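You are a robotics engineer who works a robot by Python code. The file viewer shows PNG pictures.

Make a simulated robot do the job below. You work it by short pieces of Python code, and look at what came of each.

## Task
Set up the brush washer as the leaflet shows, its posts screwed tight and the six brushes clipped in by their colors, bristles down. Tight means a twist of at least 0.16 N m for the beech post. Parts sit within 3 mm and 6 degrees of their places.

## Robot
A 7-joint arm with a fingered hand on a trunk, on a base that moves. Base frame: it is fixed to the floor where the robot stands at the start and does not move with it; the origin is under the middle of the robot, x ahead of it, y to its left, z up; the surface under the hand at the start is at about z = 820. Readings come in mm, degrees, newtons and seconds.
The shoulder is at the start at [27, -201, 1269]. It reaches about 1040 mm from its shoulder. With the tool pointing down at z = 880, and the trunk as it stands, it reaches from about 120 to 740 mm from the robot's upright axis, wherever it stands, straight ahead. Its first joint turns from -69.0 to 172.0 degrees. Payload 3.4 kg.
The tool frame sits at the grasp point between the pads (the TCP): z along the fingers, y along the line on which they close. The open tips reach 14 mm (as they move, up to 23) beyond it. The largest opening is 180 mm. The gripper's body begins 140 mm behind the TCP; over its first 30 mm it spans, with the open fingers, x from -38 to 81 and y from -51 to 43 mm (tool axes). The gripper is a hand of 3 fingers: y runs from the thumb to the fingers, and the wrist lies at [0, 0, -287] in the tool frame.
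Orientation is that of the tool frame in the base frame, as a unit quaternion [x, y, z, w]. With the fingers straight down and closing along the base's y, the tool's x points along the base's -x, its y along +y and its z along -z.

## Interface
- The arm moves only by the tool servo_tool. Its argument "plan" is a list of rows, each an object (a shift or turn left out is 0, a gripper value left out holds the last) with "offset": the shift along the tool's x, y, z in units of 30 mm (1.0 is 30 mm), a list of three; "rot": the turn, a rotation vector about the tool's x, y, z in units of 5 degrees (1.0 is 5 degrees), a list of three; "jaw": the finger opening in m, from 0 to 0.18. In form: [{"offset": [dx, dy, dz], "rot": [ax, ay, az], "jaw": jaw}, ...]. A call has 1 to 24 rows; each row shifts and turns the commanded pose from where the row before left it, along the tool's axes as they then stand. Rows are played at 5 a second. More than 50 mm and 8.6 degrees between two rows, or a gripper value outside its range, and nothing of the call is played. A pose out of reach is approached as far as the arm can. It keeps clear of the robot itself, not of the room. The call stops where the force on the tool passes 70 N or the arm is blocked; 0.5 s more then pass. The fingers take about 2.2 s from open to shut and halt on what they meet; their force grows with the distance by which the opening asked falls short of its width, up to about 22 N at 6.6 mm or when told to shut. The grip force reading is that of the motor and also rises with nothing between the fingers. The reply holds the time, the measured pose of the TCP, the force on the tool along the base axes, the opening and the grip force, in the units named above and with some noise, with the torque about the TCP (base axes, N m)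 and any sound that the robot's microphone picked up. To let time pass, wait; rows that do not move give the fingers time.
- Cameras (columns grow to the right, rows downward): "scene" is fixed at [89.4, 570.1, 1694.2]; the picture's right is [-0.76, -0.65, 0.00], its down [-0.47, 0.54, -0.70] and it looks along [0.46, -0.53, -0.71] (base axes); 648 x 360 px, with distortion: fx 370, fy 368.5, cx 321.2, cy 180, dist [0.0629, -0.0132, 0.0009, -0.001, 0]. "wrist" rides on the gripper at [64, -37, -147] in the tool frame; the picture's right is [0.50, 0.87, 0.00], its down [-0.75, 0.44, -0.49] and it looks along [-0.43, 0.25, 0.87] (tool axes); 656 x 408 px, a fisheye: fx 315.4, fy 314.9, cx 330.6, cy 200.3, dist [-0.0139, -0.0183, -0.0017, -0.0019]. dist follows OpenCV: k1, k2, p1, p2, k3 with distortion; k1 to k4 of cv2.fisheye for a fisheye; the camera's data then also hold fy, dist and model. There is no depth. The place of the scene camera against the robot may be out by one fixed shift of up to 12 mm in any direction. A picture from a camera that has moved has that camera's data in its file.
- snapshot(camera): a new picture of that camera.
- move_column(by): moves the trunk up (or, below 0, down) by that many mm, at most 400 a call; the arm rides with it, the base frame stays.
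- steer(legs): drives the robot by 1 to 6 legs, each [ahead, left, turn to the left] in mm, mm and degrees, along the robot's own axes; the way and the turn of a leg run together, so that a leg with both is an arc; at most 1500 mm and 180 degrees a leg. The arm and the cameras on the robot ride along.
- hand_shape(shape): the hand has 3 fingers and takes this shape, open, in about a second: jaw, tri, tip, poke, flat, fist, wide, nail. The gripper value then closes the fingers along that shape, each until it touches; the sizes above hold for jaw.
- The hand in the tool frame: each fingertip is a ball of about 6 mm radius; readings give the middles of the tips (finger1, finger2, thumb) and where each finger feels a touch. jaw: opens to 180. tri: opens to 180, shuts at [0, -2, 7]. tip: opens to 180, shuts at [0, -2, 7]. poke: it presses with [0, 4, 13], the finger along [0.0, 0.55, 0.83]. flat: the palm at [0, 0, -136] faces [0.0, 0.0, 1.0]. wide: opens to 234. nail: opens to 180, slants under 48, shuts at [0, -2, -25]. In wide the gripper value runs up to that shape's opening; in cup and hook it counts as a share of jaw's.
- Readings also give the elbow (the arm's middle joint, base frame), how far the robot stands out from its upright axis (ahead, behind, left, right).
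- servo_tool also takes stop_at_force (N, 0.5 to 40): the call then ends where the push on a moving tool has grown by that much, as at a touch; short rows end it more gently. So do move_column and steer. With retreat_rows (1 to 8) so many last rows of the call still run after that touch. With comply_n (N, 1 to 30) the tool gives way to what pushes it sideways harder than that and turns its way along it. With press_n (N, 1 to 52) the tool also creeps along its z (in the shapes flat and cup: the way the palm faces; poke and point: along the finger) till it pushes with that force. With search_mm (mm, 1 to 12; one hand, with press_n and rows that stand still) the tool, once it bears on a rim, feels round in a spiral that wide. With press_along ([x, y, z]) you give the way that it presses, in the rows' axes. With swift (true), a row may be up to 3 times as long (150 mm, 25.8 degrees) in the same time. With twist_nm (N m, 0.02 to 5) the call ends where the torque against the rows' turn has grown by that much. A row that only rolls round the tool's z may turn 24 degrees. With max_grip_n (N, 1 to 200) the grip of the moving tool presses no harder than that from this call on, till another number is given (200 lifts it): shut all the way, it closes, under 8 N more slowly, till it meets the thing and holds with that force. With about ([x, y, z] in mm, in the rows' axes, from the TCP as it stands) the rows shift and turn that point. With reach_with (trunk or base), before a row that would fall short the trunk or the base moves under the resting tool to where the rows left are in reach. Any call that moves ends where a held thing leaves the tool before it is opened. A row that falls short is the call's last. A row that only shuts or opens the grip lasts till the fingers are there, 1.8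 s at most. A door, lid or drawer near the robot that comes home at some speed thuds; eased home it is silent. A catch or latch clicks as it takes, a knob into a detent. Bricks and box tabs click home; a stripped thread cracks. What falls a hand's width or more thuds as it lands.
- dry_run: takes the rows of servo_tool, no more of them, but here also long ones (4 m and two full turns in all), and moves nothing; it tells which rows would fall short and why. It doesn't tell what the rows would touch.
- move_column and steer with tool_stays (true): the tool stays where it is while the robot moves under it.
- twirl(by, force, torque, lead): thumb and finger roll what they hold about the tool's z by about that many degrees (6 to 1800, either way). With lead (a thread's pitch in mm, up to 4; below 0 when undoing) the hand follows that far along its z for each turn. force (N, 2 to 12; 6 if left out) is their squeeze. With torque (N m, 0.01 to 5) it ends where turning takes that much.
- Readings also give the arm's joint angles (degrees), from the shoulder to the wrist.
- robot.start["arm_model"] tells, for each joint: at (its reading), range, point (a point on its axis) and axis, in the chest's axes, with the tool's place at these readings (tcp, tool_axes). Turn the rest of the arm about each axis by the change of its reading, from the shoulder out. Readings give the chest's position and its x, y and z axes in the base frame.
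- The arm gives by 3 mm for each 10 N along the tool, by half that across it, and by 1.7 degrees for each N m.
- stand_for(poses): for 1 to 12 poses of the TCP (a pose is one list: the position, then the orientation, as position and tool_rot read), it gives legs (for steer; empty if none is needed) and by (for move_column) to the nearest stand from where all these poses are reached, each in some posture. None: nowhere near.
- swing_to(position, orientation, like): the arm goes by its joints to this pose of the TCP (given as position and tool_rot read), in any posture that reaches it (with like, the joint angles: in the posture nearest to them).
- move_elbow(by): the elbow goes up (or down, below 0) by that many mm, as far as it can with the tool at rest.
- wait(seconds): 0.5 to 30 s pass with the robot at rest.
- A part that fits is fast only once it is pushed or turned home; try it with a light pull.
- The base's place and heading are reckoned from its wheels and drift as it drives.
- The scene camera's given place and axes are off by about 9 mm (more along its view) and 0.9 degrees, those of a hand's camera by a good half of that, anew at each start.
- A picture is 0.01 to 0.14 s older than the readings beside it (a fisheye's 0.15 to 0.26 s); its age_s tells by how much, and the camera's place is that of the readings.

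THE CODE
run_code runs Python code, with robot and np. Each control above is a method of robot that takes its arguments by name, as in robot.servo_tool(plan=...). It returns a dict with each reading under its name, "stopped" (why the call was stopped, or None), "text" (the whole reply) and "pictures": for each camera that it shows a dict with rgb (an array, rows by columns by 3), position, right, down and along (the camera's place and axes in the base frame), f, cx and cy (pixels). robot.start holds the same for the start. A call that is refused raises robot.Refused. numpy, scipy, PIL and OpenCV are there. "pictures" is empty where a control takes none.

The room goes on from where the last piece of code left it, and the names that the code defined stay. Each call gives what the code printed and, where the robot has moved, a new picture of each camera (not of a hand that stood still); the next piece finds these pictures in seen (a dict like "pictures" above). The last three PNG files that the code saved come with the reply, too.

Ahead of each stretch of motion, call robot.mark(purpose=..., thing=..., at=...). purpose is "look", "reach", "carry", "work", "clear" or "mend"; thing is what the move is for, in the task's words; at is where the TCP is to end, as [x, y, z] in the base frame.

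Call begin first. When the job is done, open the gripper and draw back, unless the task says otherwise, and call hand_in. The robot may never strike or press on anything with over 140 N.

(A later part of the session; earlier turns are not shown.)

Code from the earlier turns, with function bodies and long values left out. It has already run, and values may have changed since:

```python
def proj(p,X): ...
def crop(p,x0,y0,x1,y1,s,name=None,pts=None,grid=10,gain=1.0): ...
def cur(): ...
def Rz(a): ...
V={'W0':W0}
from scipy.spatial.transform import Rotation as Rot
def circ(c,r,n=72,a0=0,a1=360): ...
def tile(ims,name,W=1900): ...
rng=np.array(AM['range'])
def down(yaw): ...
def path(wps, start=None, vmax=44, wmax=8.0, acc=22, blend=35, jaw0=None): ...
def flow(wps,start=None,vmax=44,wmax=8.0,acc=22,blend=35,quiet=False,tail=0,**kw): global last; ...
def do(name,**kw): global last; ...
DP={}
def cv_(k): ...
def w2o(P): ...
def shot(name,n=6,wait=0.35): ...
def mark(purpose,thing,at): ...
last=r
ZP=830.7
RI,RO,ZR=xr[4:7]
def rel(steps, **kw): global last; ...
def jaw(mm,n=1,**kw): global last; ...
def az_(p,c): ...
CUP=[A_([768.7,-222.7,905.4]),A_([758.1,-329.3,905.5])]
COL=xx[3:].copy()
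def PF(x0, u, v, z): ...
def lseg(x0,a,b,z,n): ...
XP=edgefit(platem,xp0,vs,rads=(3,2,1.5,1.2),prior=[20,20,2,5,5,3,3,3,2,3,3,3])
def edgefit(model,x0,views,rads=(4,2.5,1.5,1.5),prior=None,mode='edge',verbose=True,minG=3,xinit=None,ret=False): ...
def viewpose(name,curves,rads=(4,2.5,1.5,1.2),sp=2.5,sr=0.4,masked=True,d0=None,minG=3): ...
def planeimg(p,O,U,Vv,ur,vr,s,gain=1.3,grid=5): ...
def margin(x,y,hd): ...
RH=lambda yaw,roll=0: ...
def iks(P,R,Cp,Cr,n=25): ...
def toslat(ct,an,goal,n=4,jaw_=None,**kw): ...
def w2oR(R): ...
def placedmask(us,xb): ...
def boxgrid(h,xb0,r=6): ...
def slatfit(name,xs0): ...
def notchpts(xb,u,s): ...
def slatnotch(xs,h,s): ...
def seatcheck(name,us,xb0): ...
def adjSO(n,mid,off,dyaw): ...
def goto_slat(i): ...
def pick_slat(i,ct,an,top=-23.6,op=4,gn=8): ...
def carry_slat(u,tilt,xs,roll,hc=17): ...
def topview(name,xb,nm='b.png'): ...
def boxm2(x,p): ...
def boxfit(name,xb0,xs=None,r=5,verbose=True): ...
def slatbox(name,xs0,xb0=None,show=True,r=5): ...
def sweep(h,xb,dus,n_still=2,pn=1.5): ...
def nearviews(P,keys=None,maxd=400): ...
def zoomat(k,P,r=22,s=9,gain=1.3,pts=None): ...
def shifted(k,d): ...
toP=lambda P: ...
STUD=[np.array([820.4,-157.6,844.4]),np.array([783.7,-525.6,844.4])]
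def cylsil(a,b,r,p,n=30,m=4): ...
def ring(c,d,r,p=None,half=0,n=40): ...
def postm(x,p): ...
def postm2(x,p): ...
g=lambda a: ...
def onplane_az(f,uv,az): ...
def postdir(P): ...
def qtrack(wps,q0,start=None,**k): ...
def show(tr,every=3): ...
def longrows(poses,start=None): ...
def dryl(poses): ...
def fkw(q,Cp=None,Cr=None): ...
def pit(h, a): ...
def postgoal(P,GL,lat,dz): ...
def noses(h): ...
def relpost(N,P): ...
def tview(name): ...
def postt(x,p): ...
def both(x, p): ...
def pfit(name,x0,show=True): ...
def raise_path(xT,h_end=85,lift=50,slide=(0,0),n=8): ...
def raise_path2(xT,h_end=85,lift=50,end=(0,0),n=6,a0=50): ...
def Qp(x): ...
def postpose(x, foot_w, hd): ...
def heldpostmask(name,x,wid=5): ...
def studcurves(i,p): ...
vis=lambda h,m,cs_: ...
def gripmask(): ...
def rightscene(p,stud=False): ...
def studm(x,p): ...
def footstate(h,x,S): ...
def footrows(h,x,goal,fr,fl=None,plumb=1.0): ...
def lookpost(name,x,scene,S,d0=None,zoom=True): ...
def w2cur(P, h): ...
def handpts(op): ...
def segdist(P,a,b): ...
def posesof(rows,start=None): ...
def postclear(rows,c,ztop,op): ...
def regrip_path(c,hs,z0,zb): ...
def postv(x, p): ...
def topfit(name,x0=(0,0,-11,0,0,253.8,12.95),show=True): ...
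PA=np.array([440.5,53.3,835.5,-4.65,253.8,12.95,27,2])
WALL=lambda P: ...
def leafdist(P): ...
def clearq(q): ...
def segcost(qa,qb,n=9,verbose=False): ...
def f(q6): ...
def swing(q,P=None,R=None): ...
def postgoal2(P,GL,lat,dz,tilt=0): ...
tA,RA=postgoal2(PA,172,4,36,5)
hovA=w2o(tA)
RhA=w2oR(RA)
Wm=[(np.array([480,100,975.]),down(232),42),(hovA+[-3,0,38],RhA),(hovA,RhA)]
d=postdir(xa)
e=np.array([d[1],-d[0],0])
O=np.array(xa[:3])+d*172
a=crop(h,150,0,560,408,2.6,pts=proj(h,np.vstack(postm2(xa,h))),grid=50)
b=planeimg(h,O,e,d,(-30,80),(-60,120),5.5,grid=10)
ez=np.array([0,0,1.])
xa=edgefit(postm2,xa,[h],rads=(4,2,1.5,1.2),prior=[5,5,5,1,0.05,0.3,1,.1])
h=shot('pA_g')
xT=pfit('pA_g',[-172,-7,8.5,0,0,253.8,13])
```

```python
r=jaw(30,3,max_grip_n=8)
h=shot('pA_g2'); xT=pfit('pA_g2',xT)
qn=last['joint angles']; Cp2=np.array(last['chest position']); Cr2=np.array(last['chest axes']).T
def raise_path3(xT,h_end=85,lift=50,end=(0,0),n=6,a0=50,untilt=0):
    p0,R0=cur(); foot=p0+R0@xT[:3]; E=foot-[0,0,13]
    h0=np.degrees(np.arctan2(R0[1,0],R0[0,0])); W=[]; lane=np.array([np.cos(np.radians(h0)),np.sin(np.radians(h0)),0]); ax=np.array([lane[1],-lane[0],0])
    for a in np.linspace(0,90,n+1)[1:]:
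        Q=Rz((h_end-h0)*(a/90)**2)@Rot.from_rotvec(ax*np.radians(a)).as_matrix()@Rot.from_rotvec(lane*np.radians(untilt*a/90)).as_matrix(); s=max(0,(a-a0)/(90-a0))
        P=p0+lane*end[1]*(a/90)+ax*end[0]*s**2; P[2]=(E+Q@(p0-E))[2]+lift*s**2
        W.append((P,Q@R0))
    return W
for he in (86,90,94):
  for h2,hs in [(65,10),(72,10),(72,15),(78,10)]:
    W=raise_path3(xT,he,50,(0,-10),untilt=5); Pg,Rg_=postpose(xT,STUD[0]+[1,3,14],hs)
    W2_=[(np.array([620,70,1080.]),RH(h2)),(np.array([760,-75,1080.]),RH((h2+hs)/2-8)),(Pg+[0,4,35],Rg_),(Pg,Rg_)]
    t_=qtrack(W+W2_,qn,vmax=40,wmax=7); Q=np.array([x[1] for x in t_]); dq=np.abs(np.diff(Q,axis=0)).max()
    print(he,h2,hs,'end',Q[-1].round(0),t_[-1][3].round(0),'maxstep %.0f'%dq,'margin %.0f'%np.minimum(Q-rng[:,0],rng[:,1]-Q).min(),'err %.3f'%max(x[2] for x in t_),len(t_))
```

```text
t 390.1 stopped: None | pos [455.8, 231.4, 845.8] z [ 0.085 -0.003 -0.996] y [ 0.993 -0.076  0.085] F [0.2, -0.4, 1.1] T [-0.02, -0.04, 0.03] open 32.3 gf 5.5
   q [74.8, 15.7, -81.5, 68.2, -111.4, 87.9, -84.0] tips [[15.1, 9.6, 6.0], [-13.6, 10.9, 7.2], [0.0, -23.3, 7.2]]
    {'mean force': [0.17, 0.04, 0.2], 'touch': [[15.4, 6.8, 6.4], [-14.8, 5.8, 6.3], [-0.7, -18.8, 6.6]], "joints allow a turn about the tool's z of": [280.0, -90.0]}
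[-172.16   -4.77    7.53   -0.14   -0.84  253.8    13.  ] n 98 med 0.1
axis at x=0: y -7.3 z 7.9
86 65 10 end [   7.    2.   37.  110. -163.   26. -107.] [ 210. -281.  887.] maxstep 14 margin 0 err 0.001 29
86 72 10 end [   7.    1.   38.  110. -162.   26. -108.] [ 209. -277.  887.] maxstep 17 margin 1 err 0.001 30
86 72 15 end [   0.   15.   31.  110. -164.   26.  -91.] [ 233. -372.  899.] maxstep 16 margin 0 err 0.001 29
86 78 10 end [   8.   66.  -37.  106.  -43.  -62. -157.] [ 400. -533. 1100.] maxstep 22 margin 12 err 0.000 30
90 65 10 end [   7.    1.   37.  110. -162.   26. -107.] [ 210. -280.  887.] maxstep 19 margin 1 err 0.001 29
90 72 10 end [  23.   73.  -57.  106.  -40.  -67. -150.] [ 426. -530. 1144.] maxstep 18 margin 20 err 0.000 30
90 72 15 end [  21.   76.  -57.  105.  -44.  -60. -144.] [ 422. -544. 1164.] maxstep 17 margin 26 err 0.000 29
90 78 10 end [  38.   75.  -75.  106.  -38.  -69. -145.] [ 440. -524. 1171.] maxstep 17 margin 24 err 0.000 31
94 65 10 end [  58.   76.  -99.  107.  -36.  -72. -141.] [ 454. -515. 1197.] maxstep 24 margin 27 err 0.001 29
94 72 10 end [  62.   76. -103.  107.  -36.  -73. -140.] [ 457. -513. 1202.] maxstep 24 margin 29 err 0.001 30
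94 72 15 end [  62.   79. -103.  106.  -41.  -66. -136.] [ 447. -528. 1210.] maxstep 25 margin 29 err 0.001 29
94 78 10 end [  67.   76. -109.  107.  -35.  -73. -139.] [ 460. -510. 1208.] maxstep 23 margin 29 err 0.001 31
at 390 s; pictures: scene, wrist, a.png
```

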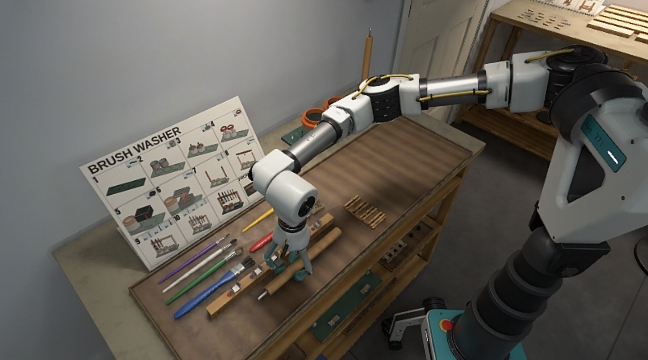

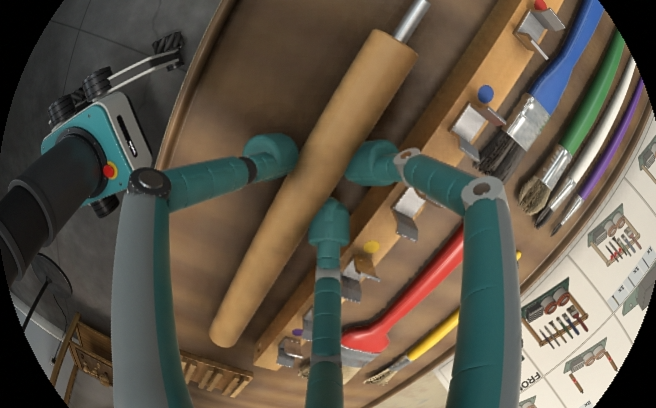

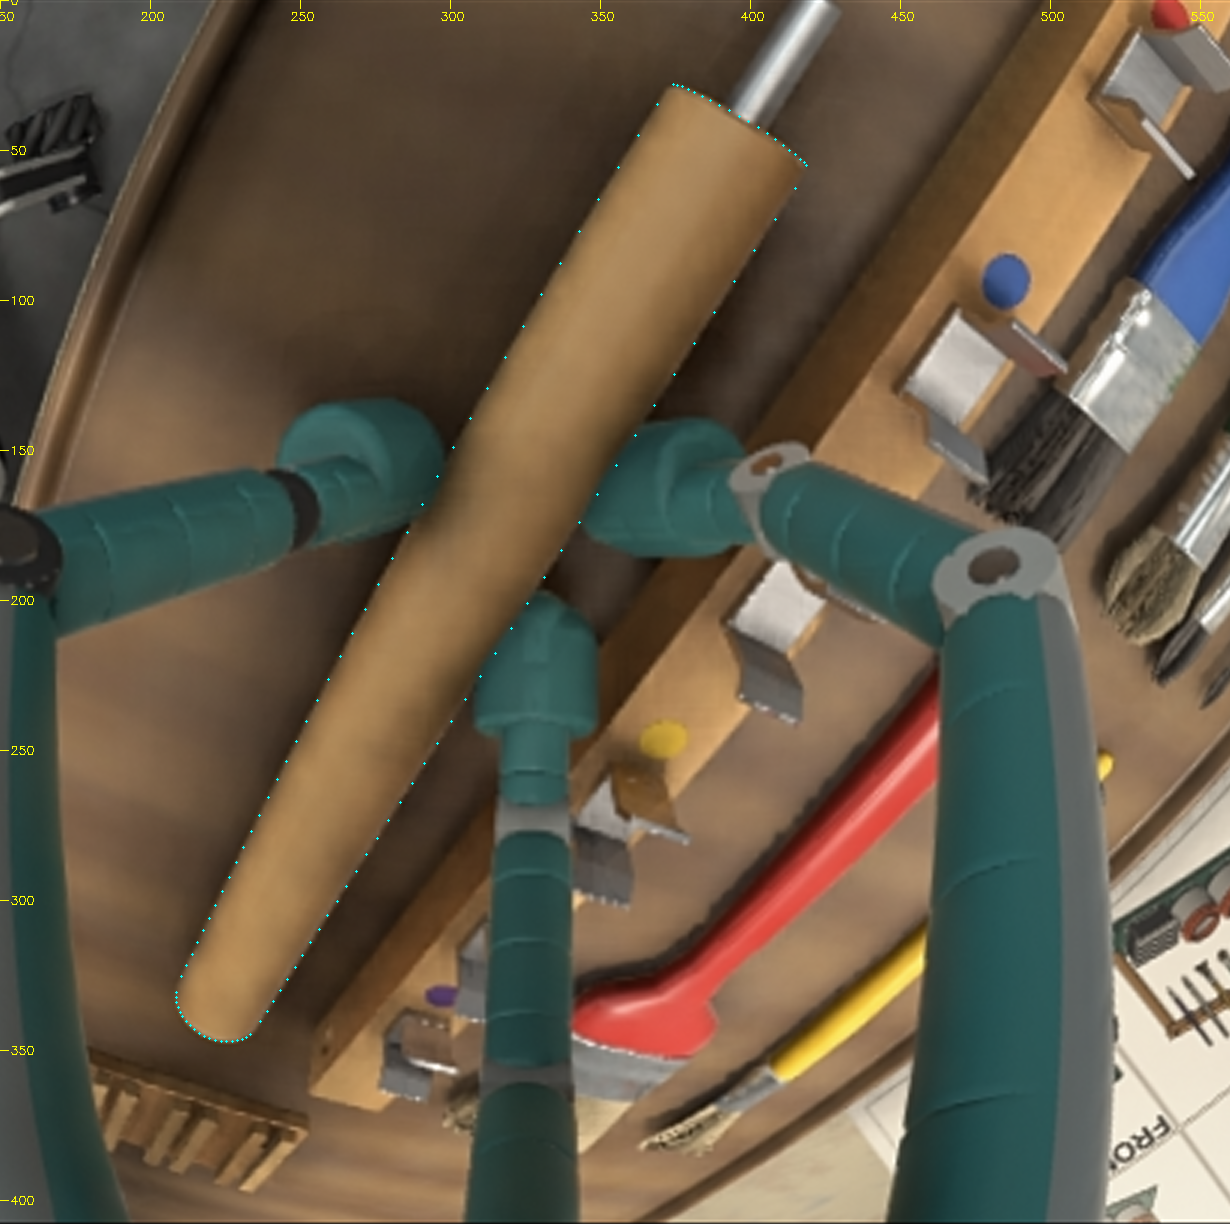

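```python
mark('carry','beech post',postpose(xT,STUD[0]+[0,0,-8],10)[0])
W=raise_path3(xT,92,50,(0,-10),untilt=5); print(W[-1][1].round(2))
rows=path(W,vmax=36,wmax=6.8,acc=12,blend=20); print(len(rows)); print(robot.dry_run(plan=rows)['text'][:40])
r=do('servo_tool',plan=[{'jaw':0.027}]+rows,max_grip_n=8)
h=shot('pA_u'); V['pA_u']['mask']=gripmask(); xT=pfit('pA_u',xT+[0,0,6,2,0,0,0])
qn=last['joint angles']
for h2,hs in [(72,10),(78,10),(84,10),(78,15)]:
    Pg,Rg_=postpose(xT,STUD[0]+[0,1,16],hs)
    W2_=[(np.array([620,70,1080.]),RH(h2)),(np.array([760,-75,1080.]),RH((h2+hs)/2-8)),(Pg+[0,4,35],Rg_),(Pg,Rg_)]
    t_=qtrack(W2_,qn,vmax=40,wmax=7); Q=np.array([x[1] for x in t_]); dq=np.abs(np.diff(Q,axis=0)).max()
    print(h2,hs,'end',Q[-1].round(0),t_[-1][3].round(0),'maxstep %.0f'%dq,'margin %.0f'%np.minimum(Q-rng[:,0],rng[:,1]-Q).min(),'err %.3f'%max(x[2] for x in t_),len(t_))
```

```text
[[ 0.    1.   -0.04]
 [-0.    0.04  1.  ]
 [ 1.   -0.    0.  ]]
16
every row is in reach
fingertips at the 
t 394.2 stopped: None | pos [454.8, 219.8, 1047.4] z [-0.042  0.999  0.008] y [0.999 0.042 0.002] F [-0.1, -0.1, -1.1] T [0.0, -0.03, -0.01] open 32.2 gf 8.1
   q [64.3, 57.3, -87.8, 105.6, -117.0, -15.9, -83.8] tips [[13.8, 8.9, 6.1], [-13.8, 9.1, 6.4], [0.2, -24.2, 7.4]]
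    {'touch': [[14.2, 5.3, 6.2], [-14.2, 5.0, 5.4], [0.3, -20.0, 7.3]], "joints allow a turn about the tool's z of": [260.0, -130.0]}
[-173.64   -8.04    7.93    0.32   -0.09  253.8    12.75] n 105 med 0.17
axis at x=0: y -8.3 z 6.9
72 10 end [  47.   77.  -85.  107.  -37.  -70. -145.] [ 445. -524. 1186.] maxstep 14 margin 25 err 0.000 17
78 10 end [  54.   77.  -93.  107.  -36.  -71. -143.] [ 450. -521. 1195.] maxstep 15 margin 26 err 0.001 18
84 10 end [  61.   77. -101.  107.  -35.  -72. -142.] [ 454. -518. 1203.] maxstep 16 margin 23 err 0.001 18
78 15 end [  54.   80.  -94.  106.  -41.  -64. -139.] [ 442. -535. 1207.] maxstep 15 margin 31 err 0.001 17
at 394 s; pictures: scene, wrist, a.png
```

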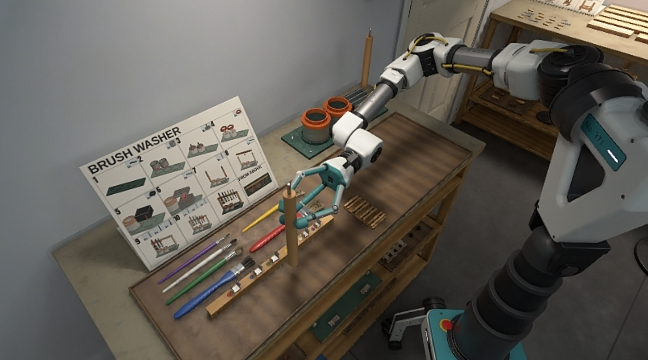

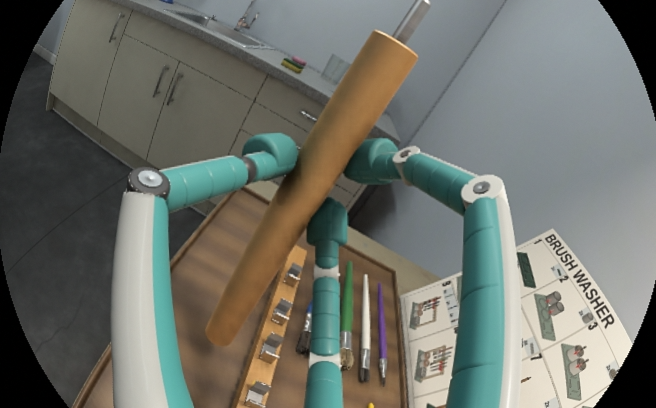

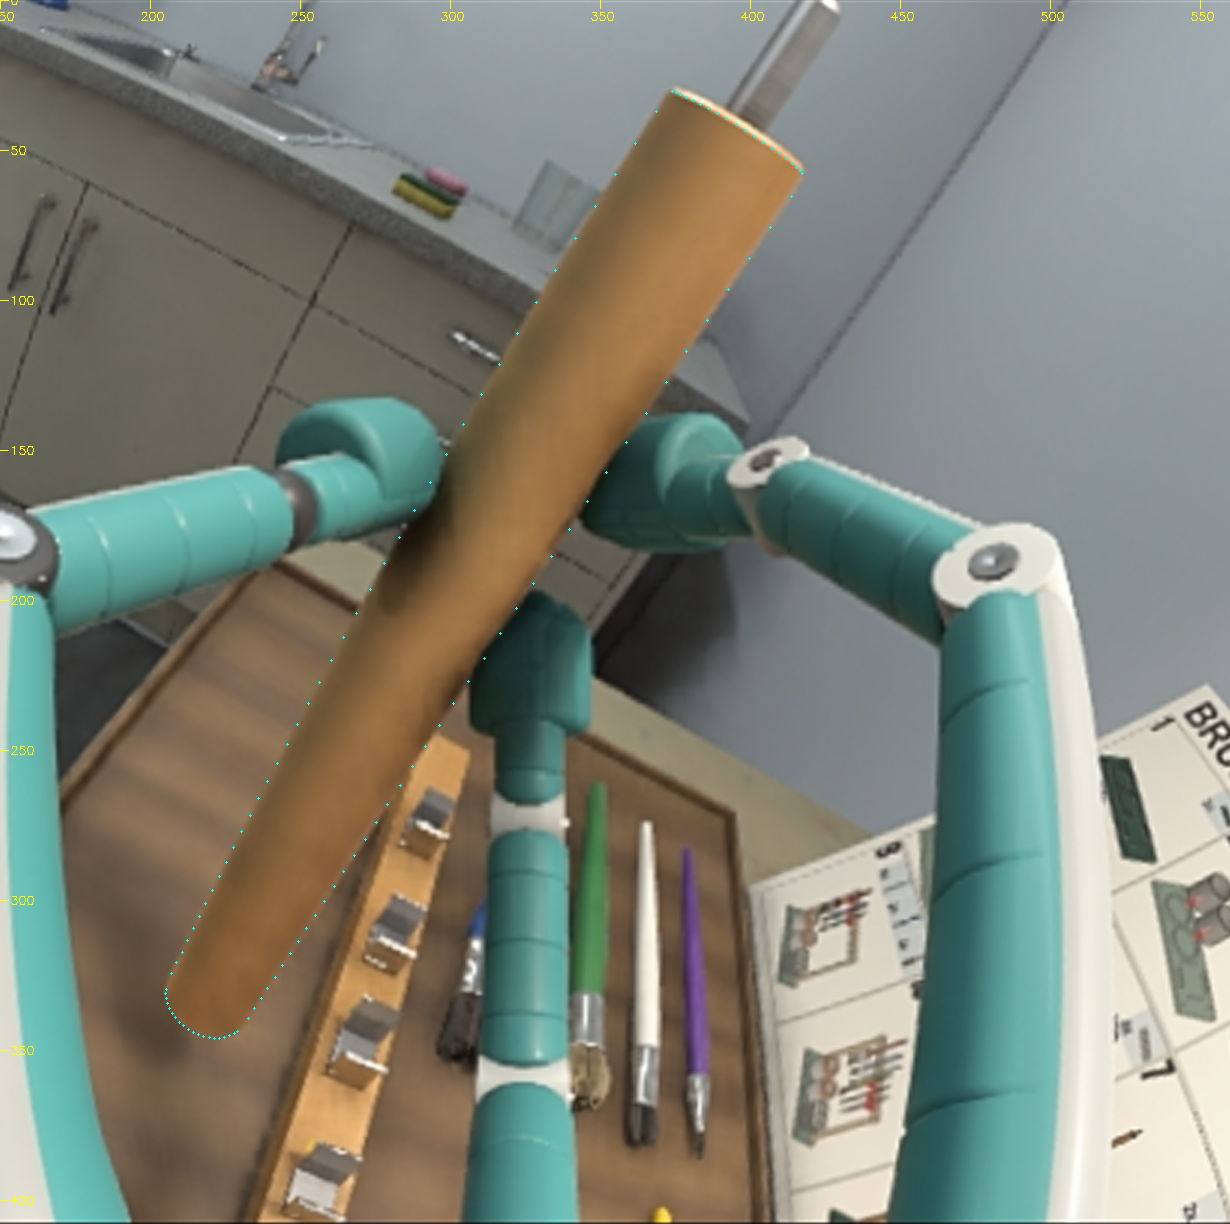

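```python
Pg,Rg_=postpose(xT,STUD[0]+[0,1,14],15)
W2_=[(np.array([620,70,1080.]),RH(76)),(np.array([760,-75,1080.]),RH(38)),(Pg+[0,3,32],Rg_),(Pg,Rg_)]
r=flow(W2_,vmax=40,wmax=7,acc=16,blend=35)
h=shot('pA_h',8,wait=0.6); V['pA_h']['mask']=gripmask(); xT2=pfit('pA_h',xT,False); h=cv_('pA_h')
footstate(h,xT2,STUD[0])
uv=proj(h,STUD[0][None])[0]; f=tview('pA_h'); hu,hv=XP[3:5]
def leftscene(p):
    x0=XP[:3]; return [lseg(x0,(hu,hv-3),(hu,hv-80),ZP,30),lseg(x0,(hu-3,hv),(-hu+3,hv),ZP,50),lseg(x0,(-hu,hv-3),(-hu,hv-60),ZP,20)]
crop(h,uv[0]-130,uv[1]-100,uv[0]+130,408,5.5,'a.png',pts=np.vstack([proj(f,np.vstack(postt(xT2,f))),uv,proj(h,np.vstack(leftscene(h)+studcurves(0,h)))]),grid=20,gain=1.3)
```

```text
t 398.8 stopped: None | pos [814.7, -159.2, 1032.1] z [ 0.965  0.262 -0.009] y [ 0.262 -0.965  0.   ] F [0.0, 0.4, -1.2] T [0.0, 0.02, 0.02] open 31.8 gf 8.1
   q [52.6, 79.5, -92.4, 107.6, -40.3, -65.9, -140.8] tips [[13.8, 8.9, 6.1], [-13.8, 9.1, 6.4], [0.2, -24.2, 7.4]]
    {'touch': [[13.9, 4.0, 6.8], [-14.5, 4.9, 5.8], [-0.6, -20.2, 6.6]], "joints allow a turn about the tool's z of": [320.0, -30.0]}
[-173.47   -8.03    7.83   -0.05   -0.11  253.8    12.85] n 109 med 0.1
axis at x=0: y -8.4 z 8.0
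foot - stud tip [-3.14 -0.9  14.95] lean deg [0.59 0.37]
at 399 s; pictures: scene, wrist, a.png
```

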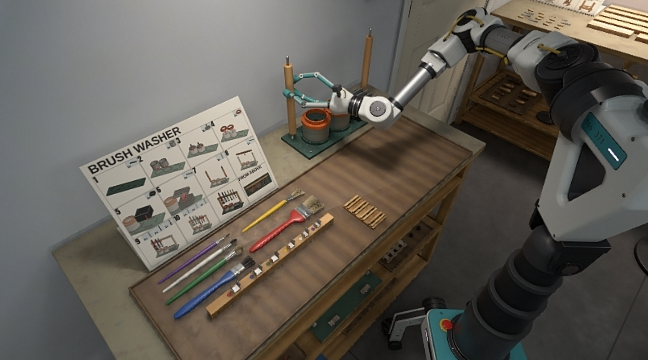

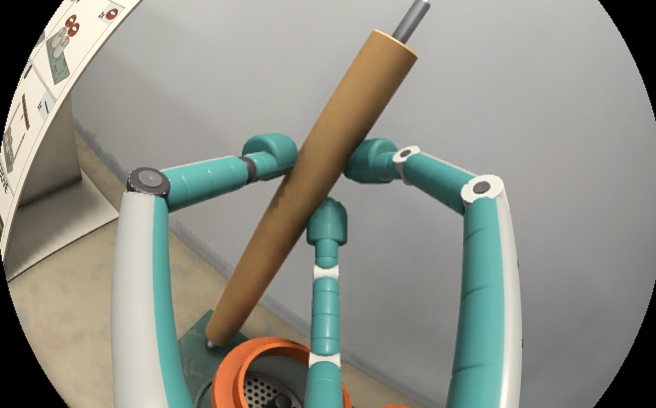

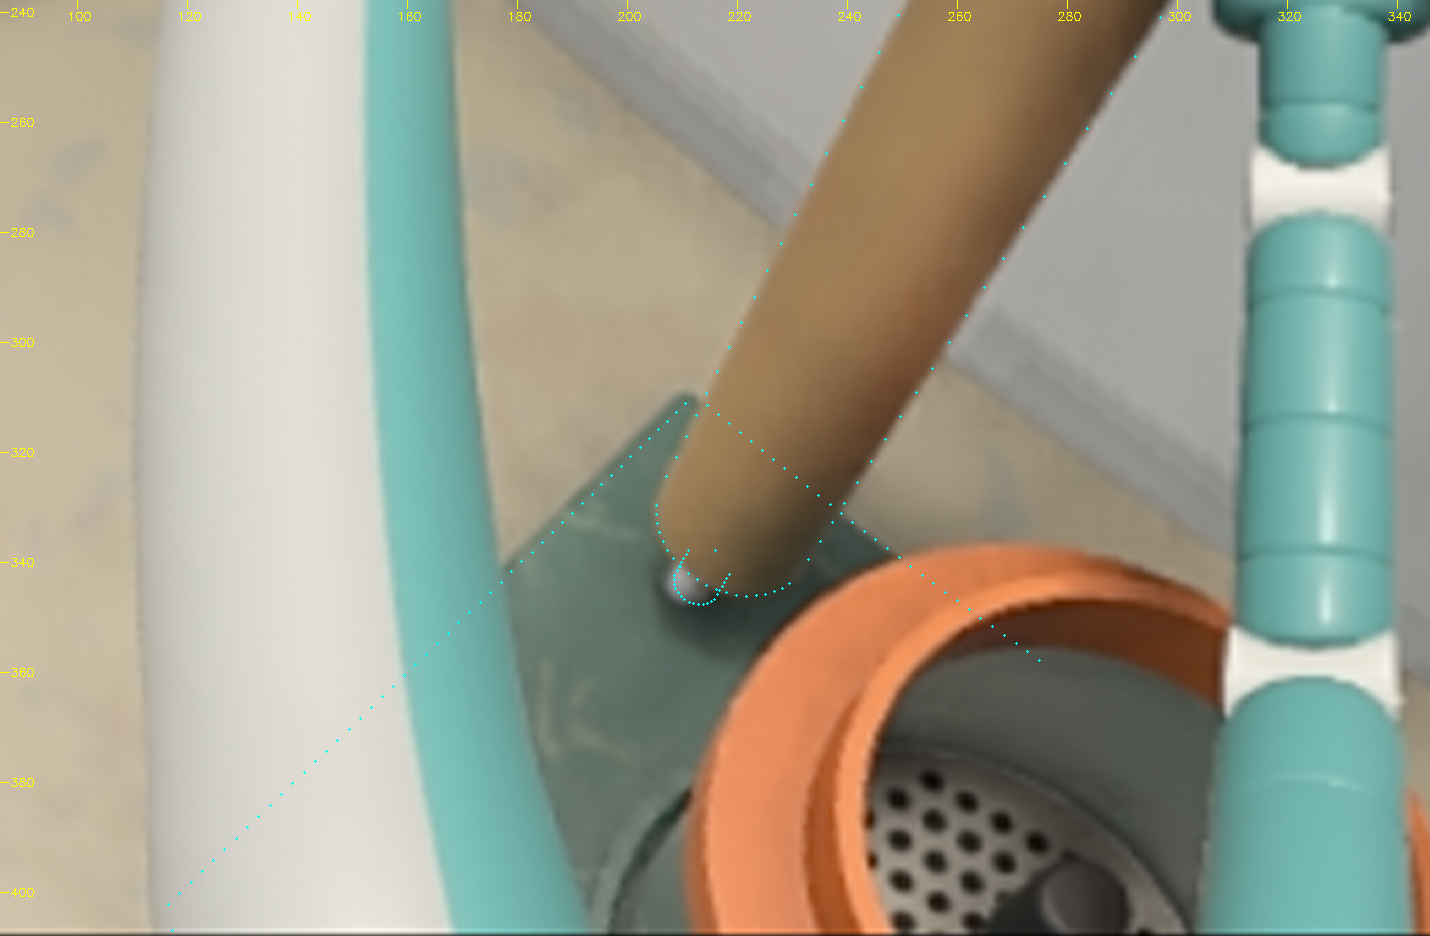

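```python
def leftscene(p):
    x0=XP[:3]; c=CUP[0][:2]; a=az_(p,c)
    return [lseg(x0,(hu,hv-24),(hu,hv-46),ZP,12),lseg(x0,(hu-3,hv),(hu-55,hv),ZP,30),circ((*c,921.5),COL[1],40,a+60,a+300),circ((*c,908.4),COL[2],40,a-180-10,a-180+110),circ((*c,921.5),COL[0],20,a+130,a+230)]
V['pA_h']['mask']=heldpostmask('pA_h',xT2)
h=viewpose('pA_h',leftscene,rads=(3,2,1.5,1.2),sp=2.5,sr=0.25,minG=5)
hs_=dict(h); V0=V['pA_h']['mask']; V['pA_h']['mask']=gripmask(); hs_['mask']=heldpostmask('pA_h',xT2,1); V['pA_h']['mask']=V0
xs0=edgefit(studm,[820.4,-156.8,4.0],[hs_],rads=(2,1.5,1.2),prior=[3,3,0.1]); S0=np.r_[xs0[:2],844.4]; footstate(h,xT2,S0)
a=crop(h,160,300,350,408,5.5,pts=vis(h,h['mask'],leftscene(h)),grid=20,gain=1.3)
b=crop(h,197,329,227,359,26,pts=proj(h,np.vstack(studm(xs0,h))),grid=5,gain=1.8); tile([a,b],'a.png')
```

```text
pA_h pose corr [ 3.8   0.43 -4.93 -0.49  0.01 -0.28]
[ 820.63 -158.17    3.95] n 20 med 0.38
foot - stud tip [ 0.43 -1.43  9.95] lean deg [0.6  0.86]
at 399 s; pictures: a.png
```

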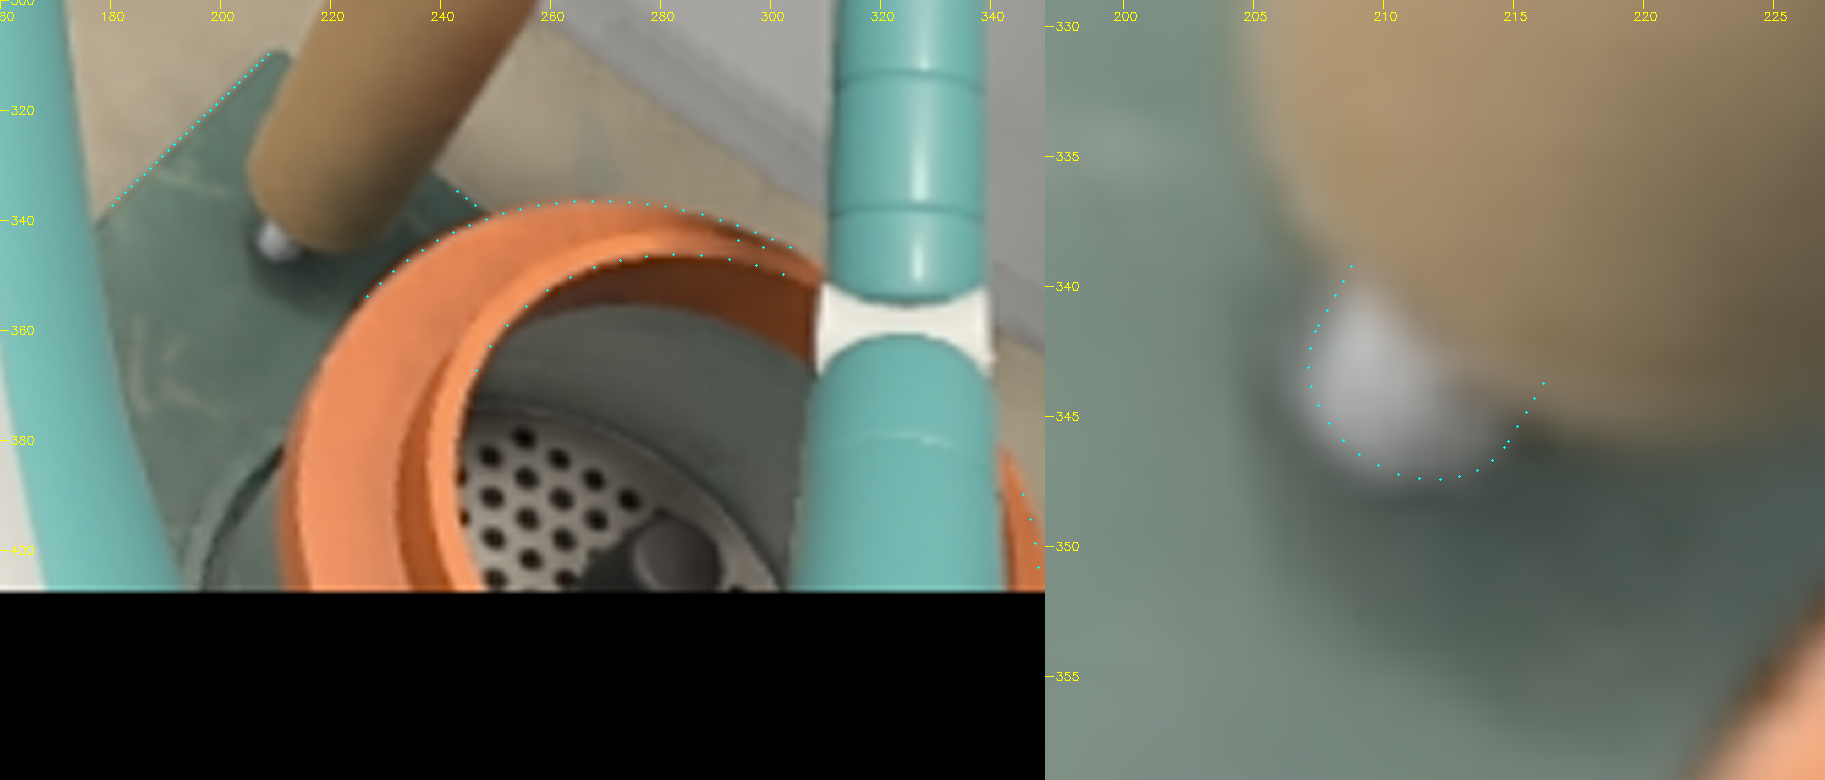

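```python
def leftscene(p):
    x0=XP[:3]; c=CUP[0][:2]; a=az_(p,c); cr=PF(x0,XP[9],XP[10],ZR)
    return [lseg(x0,(hu,hv-24),(hu,hv-46),ZP,12),lseg(x0,(hu-3,hv),(hu-55,hv),ZP,30),circ((*c,921.5),COL[1],90),circ((*c,908.4),COL[2],70,a+85,a+275),circ((*c,921.5),COL[0],70,a+60,a+300)]
for d0 in (np.zeros(6),np.array([3.8,.4,-4.9,-.5,0,-.3]),np.array([-2,0,3,0,0,0.])):
    h=viewpose('pA_h',leftscene,rads=(3,2,1.5,1.2),sp=3,sr=0.2,minG=5,d0=d0)
h=viewpose('pA_h',leftscene,rads=(3,2,1.5,1.2),sp=3,sr=0.2,minG=5)
crop(h,160,300,380,408,7.5,'a.png',pts=vis(h,h['mask'],leftscene(h)),grid=20,gain=1.3)
for k in ('colA_s3','colB_s','colB_h3'): print(k,DP.get(k))
```

```text
pA_h pose corr [ 3.49  0.63 -4.7  -0.55  0.   -0.23]
pA_h pose corr [ 3.49  0.62 -4.74 -0.54 -0.   -0.22]
pA_h pose corr [ 3.51  0.59 -4.73 -0.53  0.   -0.23]
pA_h pose corr [ 3.49  0.63 -4.7  -0.55  0.   -0.23]
colA_s3 [ 1.01116331  0.49764048 -1.49901566 -0.39488328  0.2360366  -0.62648558]
colB_s [ 2.45890243  0.14167     0.30437241 -0.223857    0.33838089  0.0629579 ]
colB_h3 [ 2.40036233 -0.10595161 -0.08524165  0.04071202  0.41134929  0.14429724]
at 399 s; pictures: a.png
```

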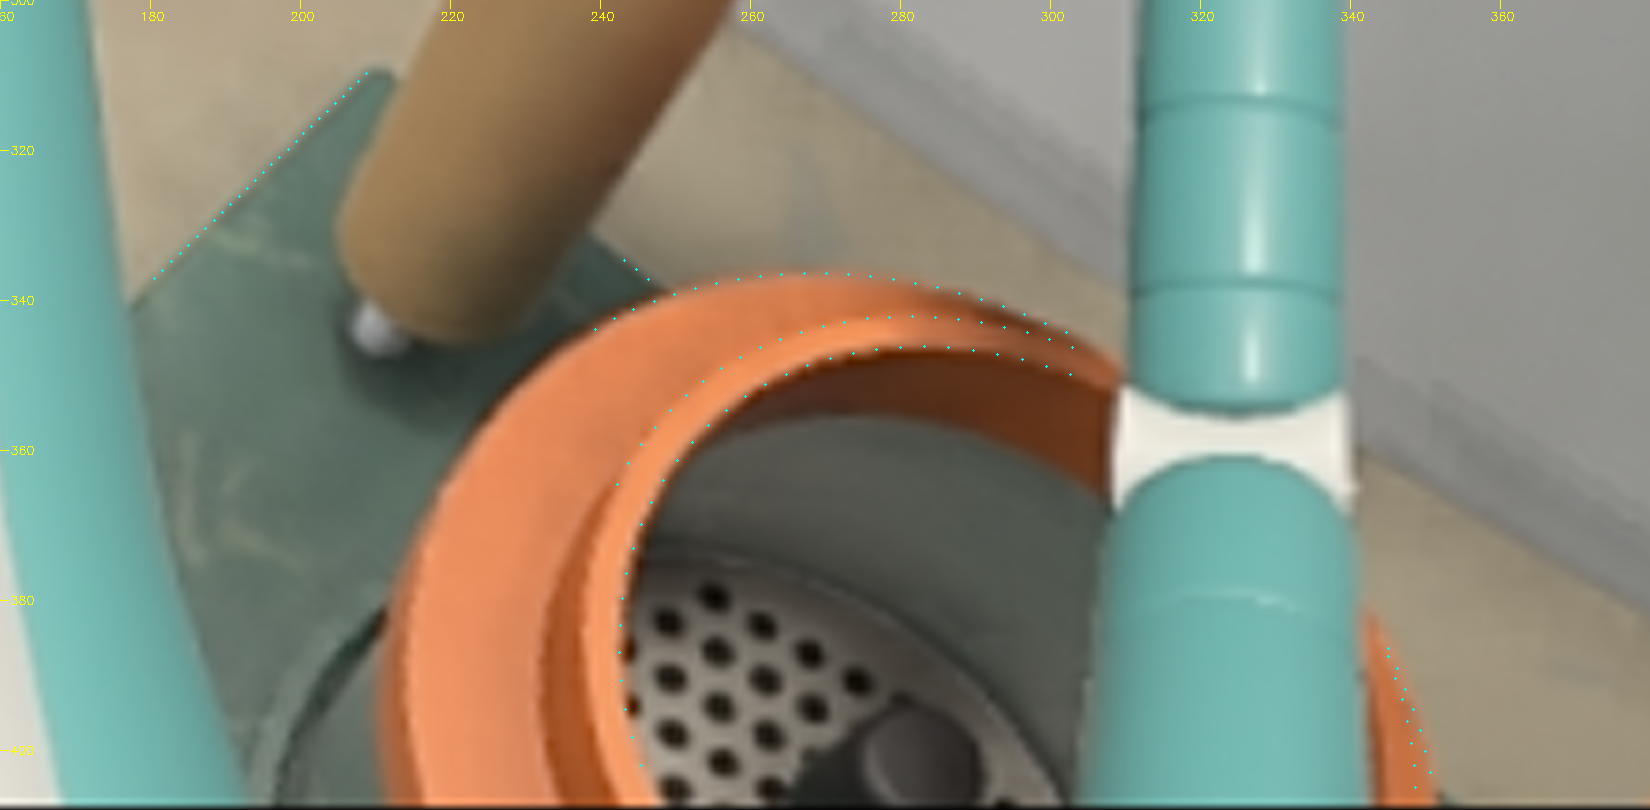

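```python
DP['pA_h']=np.array([1.9,0.5,-2.5,-0.3,0,-0.15]); h=cv_('pA_h')
hs_=dict(h); V0=V['pA_h']['mask']; V['pA_h']['mask']=gripmask(); hs_['mask']=heldpostmask('pA_h',xT2,1); V['pA_h']['mask']=V0
xs0=edgefit(studm,[820.4,-157.5,4.0],[hs_],rads=(2,1.5,1.2),prior=[3,3,0.1]); S0=np.r_[xs0[:2],844.4]; foot,ax=footstate(h,xT2,S0)
rows=footrows(h,xT2,S0+[0,0,4],[.25,.4,.35],[.6,.4,0],0.8)
dn=cur()[1].T@np.array([0,0,-1.]); rows+=[{'offset':(dn*2/30).tolist()}]*7
r=do('servo_tool',plan=rows,stop_at_force=2.5)
shot('pA_h2',8); V['pA_h2']['mask']=gripmask(); xT3=pfit('pA_h2',xT2,False); V['pA_h2']['mask']=heldpostmask('pA_h2',xT3)
h=viewpose('pA_h2',leftscene,rads=(4,3,2,1.5,1.2),sp=3,sr=0.2,minG=5,d0=DP['pA_h']); footstate(h,xT3,STUD[0])
crop(h,160,290,380,408,7.5,'a.png',pts=vis(h,h['mask'],leftscene(h)),grid=20,gain=1.3)
```

```text
[ 820.15 -157.31    3.95] n 20 med 0.3
foot - stud tip [-0.96 -1.62 12.41] lean deg [0.59 0.67]
shift [-0.46 -0.   -8.53] turn [0.   0.59 0.4 ]
t 401.4 stopped: None | pos [815.0, -158.5, 1010.7] z [0.965 0.262 0.002] y [ 0.262 -0.965 -0.007] F [0.6, -0.3, -2.1] T [-0.01, 0.03, -0.01] open 31.8 gf 8.0
   q [50.9, 77.5, -92.9, 104.7, -42.7, -66.9, -137.8] tips [[13.8, 8.9, 6.1], [-13.8, 9.1, 6.4], [0.2, -24.2, 7.4]]
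    {'touch': [[13.8, 4.9, 5.3], [-14.1, 5.0, 5.6], [0.8, -20.3, 7.5]], "joints allow a turn about the tool's z of": [360.0, -30.0]}
[-173.42   -7.96    7.54   -0.35   -0.09  253.8    12.9 ] n 107 med 0.1
axis at x=0: y -8.2 z 8.6
pA_h2 pose corr [ 3.1  -0.56 -3.09 -0.61  0.03 -0.26]
foot - stud tip [ 1.66  0.55 -8.24] lean deg [0.28 0.38]
at 401 s; pictures: scene, wrist, a.png
```

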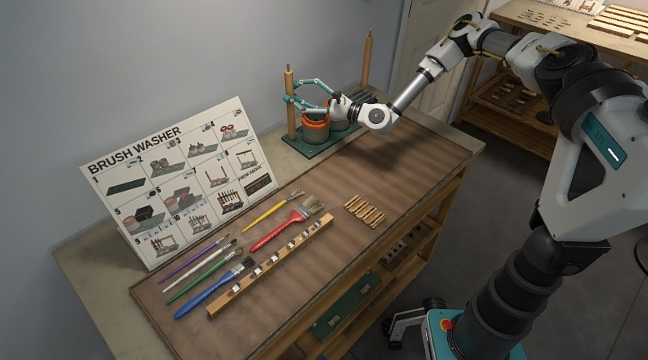

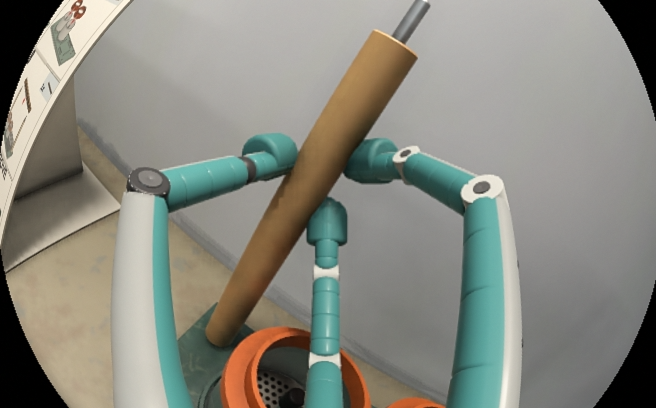

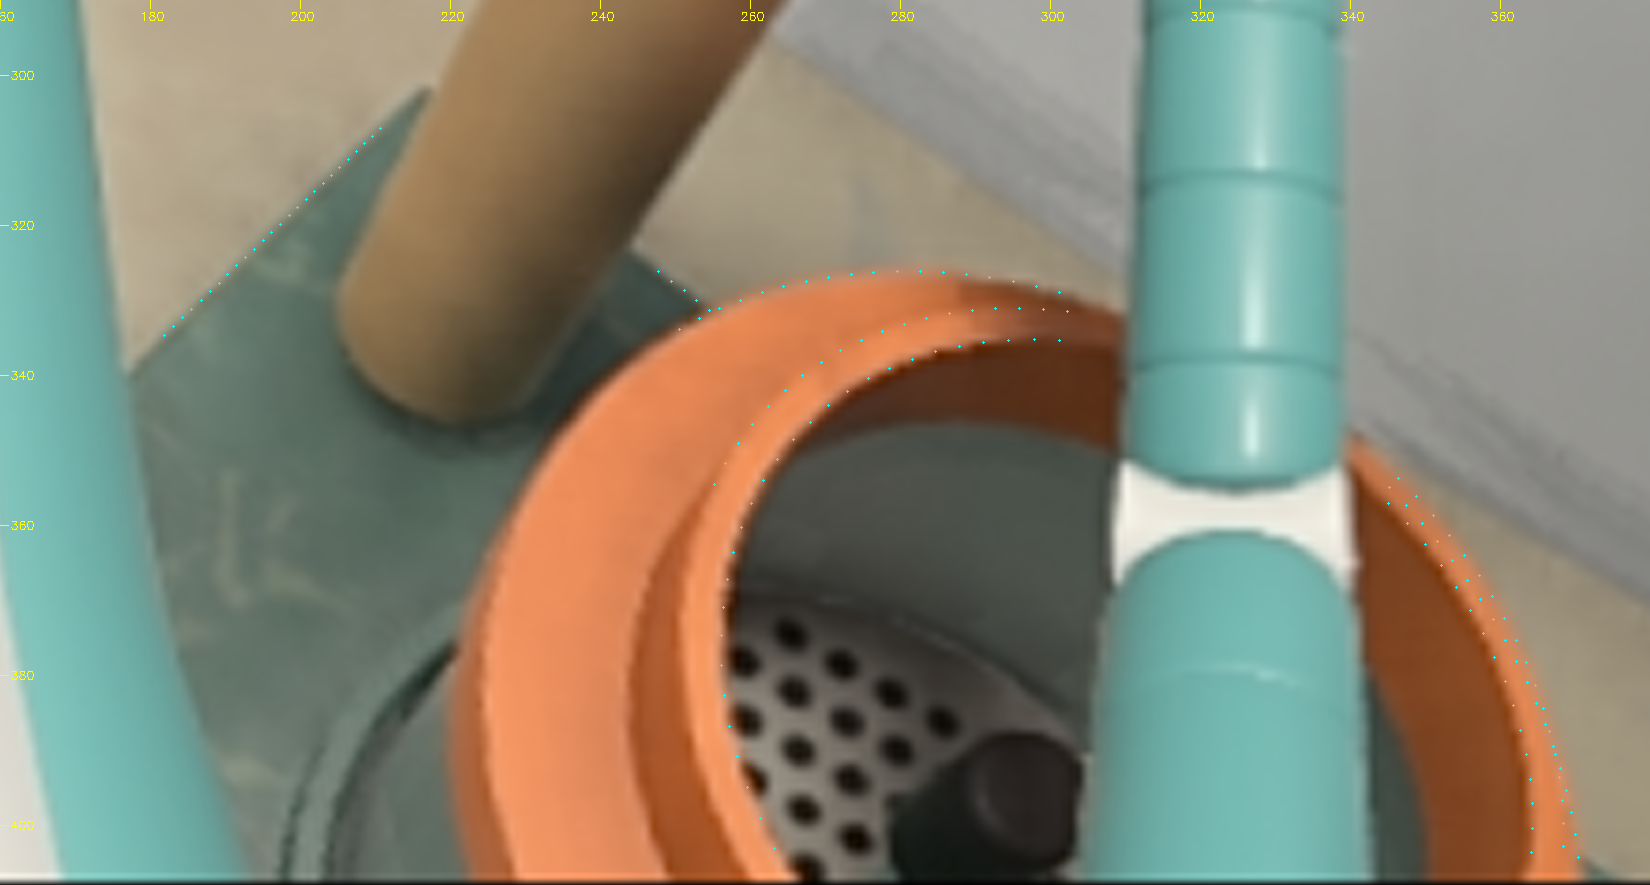

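```python
mark('work','beech post',cur()[0]-[0,0,2])
dn=cur()[1].T@np.array([0,0,-1.])
r=do('servo_tool',plan=[{}]*6,press_n=2.5,press_along=dn.tolist())
shot('pA_s',8); V['pA_s']['mask']=gripmask(); xT3=pfit('pA_s',xT3,False); V['pA_s']['mask']=heldpostmask('pA_s',xT3)
h=viewpose('pA_s',leftscene,rads=(4,3,2,1.5,1.2),sp=3,sr=0.2,minG=5,d0=DP['pA_h2']); footstate(h,xT3,STUD[0])
qn=last['joint angles']; Cp2=np.array(last['chest position']); Cr2=np.array(last['chest axes']).T
p0,R0=cur(); cpost=p0+R0@np.array([0,-8.2,8.0]); print(cpost)
res_=[]
for h1 in (15,25,35,45):
  for h2 in (15,30,45,60,75):
    for h3 in (15,35,55,75):
        T_=regrip_path(cpost,((15+h1)/2,h1,h2,h3),p0[2],p0[2]+62)
        t_=qtrack(T_,qn,vmax=40,wmax=7,acc=20,blend=20); Q=np.array([qn]+[x[1] for x in t_]); dq=np.abs(np.diff(Q,axis=0)).max()
        res_.append((round(dq,1),h1,h2,h3,Q[-1].round(0),np.minimum(Q-rng[:,0],rng[:,1]-Q).min().round(0),round(max(x[2] for x in t_),3),len(t_),t_[-1][3].round(0)))
res_=[r for r in res_ if r[6]<0.01]; res_.sort(key=lambda r:r[0]-0.3*min(r[5],25)+0.3*r[7])
for r in res_[:12]: print(*r)
```

```text
t 402.7 stopped: None | pos [814.4, -157.8, 1008.4] z [0.965 0.262 0.004] y [ 0.262 -0.965 -0.007] F [-2.1, -2.3, 2.9] T [0.03, 0.02, -0.01] open 32.2 gf 7.9
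   q [50.7, 77.3, -93.0, 104.2, -43.0, -67.0, -137.3] tips [[15.2, 9.8, 5.9], [-14.2, 8.7, 4.4], [0.2, -24.2, 7.4]]
    {'mean force': [-1.75, -1.07, 0.52], 'touch': [[15.8, 5.3, 6.0], [-14.0, 4.5, 6.0], [0.4, -20.9, 6.5]], "joints allow a turn about the tool's z of": [360.0, -40.0]}
[-172.89   -7.37    7.57   -0.34   -0.2   253.8    12.9 ] n 104 med 0.11
axis at x=0: y -8.0 z 8.6
pA_s pose corr [ 3.42  0.18 -3.97 -0.61  0.1  -0.28]
foot - stud tip [  1.62  -0.07 -10.56] lean deg [0.12 0.42]
[ 819.97103832 -147.79018355 1008.48430183]
code11:22: RuntimeWarning: divide by zero encountered in scalar divide
  Jf=J*free; dq=Jf.T@np.linalg.solve(Jf@Jf.T+0.002*np.eye(6),e); dq=np.degrees(dq); dq*=min(1,15/np.abs(dq).max())
59.6 45 45 35 [ -53.  146.   -3.   46.  -17.   75. -111.] 1.0 0.001 16 [ 494. -290. 1428.]
59.6 45 45 55 [ -53.  146.   -1.   46.  -19.   75. -130.] 1.0 0.001 16 [ 495. -293. 1425.]
59.5 45 60 75 [ -53.  146.   -2.   46.  -17.   75. -151.] 1.0 0.001 17 [ 494. -290. 1427.]
59.4 45 45 75 [ -53.  146.   -3.   46.  -17.   75. -151.] 1.0 0.001 18 [ 494. -290. 1428.]
59.5 45 30 15 [-53. 147.  -4.  46. -16.  75. -91.] 0.0 0.001 17 [ 493. -288. 1429.]
59.4 45 15 15 [-53. 147.  -5.  46. -15.  74. -91.] 0.0 0.001 18 [ 493. -287. 1430.]
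59.4 45 15 35 [ -53.  146.   -3.   46.  -17.   75. -111.] 1.0 0.001 19 [ 494. -290. 1428.]
59.4 45 45 15 [-53. 147.  -4.  46. -16.  75. -91.] 0.0 0.001 18 [ 494. -288. 1428.]
59.4 45 75 75 [ -53.  146.   -2.   46.  -18.   75. -150.] 0.0 0.001 18 [ 495. -291. 1426.]
60.1 45 30 35 [ -53.  147.   -5.   46.  -15.   74. -111.] 0.0 0.001 16 [ 493. -287. 1430.]
59.5 45 30 55 [ -53.  147.   -5.   46.  -15.   75. -131.] 0.0 0.001 18 [ 493. -287. 1430.]
59.5 45 60 35 [ -53.  147.   -4.   46.  -16.   75. -111.] 0.0 0.001 18 [ 493. -288. 1429.]
at 403 s; pictures: scene, wrist
```

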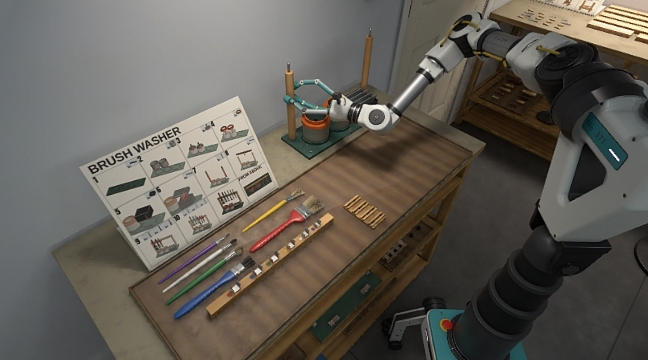

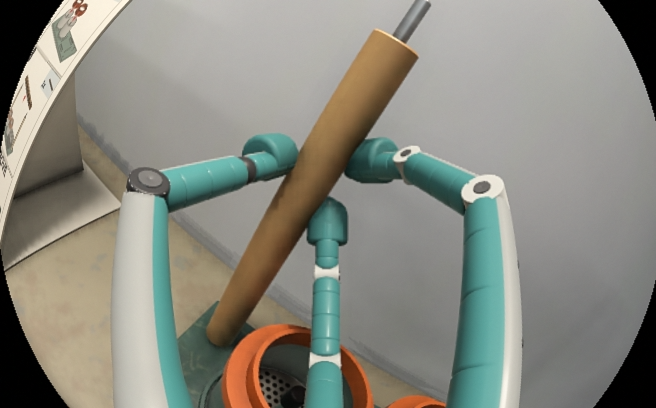

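```python
res_=[]
for h0_ in (30,42,54):
 for h1 in (45,55,65,75):
  for h2 in (45,60,75):
    for h3 in (h2,):
        T_=regrip_path(cpost,(h0_,h1,h2,h3),p0[2],p0[2]+62)
        t_=qtrack(T_,qn,vmax=40,wmax=7,acc=20,blend=20); Q=np.array([qn]+[x[1] for x in t_]); dq=np.abs(np.diff(Q,axis=0)).max()
        res_.append((round(dq,1),h0_,h1,h2,Q[-1].round(0),np.minimum(Q-rng[:,0],rng[:,1]-Q).min().round(0),round(max(x[2] for x in t_),3),len(t_),t_[-1][3].round(0)))
res_=[r for r in res_ if r[6]<0.01]; res_.sort(key=lambda r:r[0]-0.3*min(r[5],25)+0.3*r[7])
for r in res_[:16]: print(*r)
```

```text
11.7 30 75 60 [  98.   50.  -84.   38.  -96.  100. -123.] 15.0 0.001 20 [ 525. -339. 1305.]
12.0 30 75 75 [  99.   50.  -86.   38.  -95.  100. -138.] 15.0 0.0 19 [ 525. -340. 1307.]
12.3 30 75 45 [  98.   50.  -83.   38.  -97.  101. -108.] 14.0 0.0 21 [ 525. -339. 1303.]
24.8 42 45 60 [  96.   50.  -78.   38. -101.  102. -123.] 13.0 0.001 17 [ 526. -338. 1297.]
27.2 42 45 75 [ 104.   50. -100.   38.  -85.   96. -138.] 19.0 0.001 19 [ 523. -341. 1323.]
32.7 42 45 45 [ 104.   50. -101.   38.  -84.   96. -108.] 19.0 0.001 17 [ 522. -341. 1324.]
38.1 30 55 60 [ -54.  145.   -1.   45.  -19.   75. -135.] 0.0 0.001 17 [ 495. -293. 1425.]
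37.9 30 55 75 [ -53.  147.   -4.   46.  -16.   75. -151.] 0.0 0.001 18 [ 493. -287. 1429.]
40.8 30 55 45 [ -53.  147.   -4.   46.  -16.   75. -121.] 0.0 0.001 17 [ 493. -287. 1429.]
45.5 30 65 75 [ -53.  146.   -1.   46.  -19.   75. -150.] 0.0 0.001 18 [ 495. -292. 1426.]
45.7 30 65 60 [ -53.  146.   -3.   46.  -17.   75. -136.] 0.0 0.001 18 [ 494. -289. 1428.]
45.5 30 65 45 [ -53.  146.   -2.   46.  -18.   75. -120.] 0.0 0.001 19 [ 494. -291. 1427.]
59.3 30 45 45 [ -53.  146.   -2.   46.  -18.   75. -120.] 0.0 0.001 16 [ 494. -291. 1427.]
60.0 30 45 60 [ -53.  146.   -1.   46.  -19.   75. -135.] 1.0 0.001 16 [ 495. -292. 1426.]
59.4 30 45 75 [ -53.  146.   -2.   46.  -18.   75. -150.] 0.0 0.001 18 [ 495. -291. 1426.]
61.7 42 55 75 [ 112.   48. -122.   38.  -69.   91. -139.] 3.0 0.009 18 [ 518. -338. 1349.]
at 403 s; pictures: none, as the robot has not moved
```

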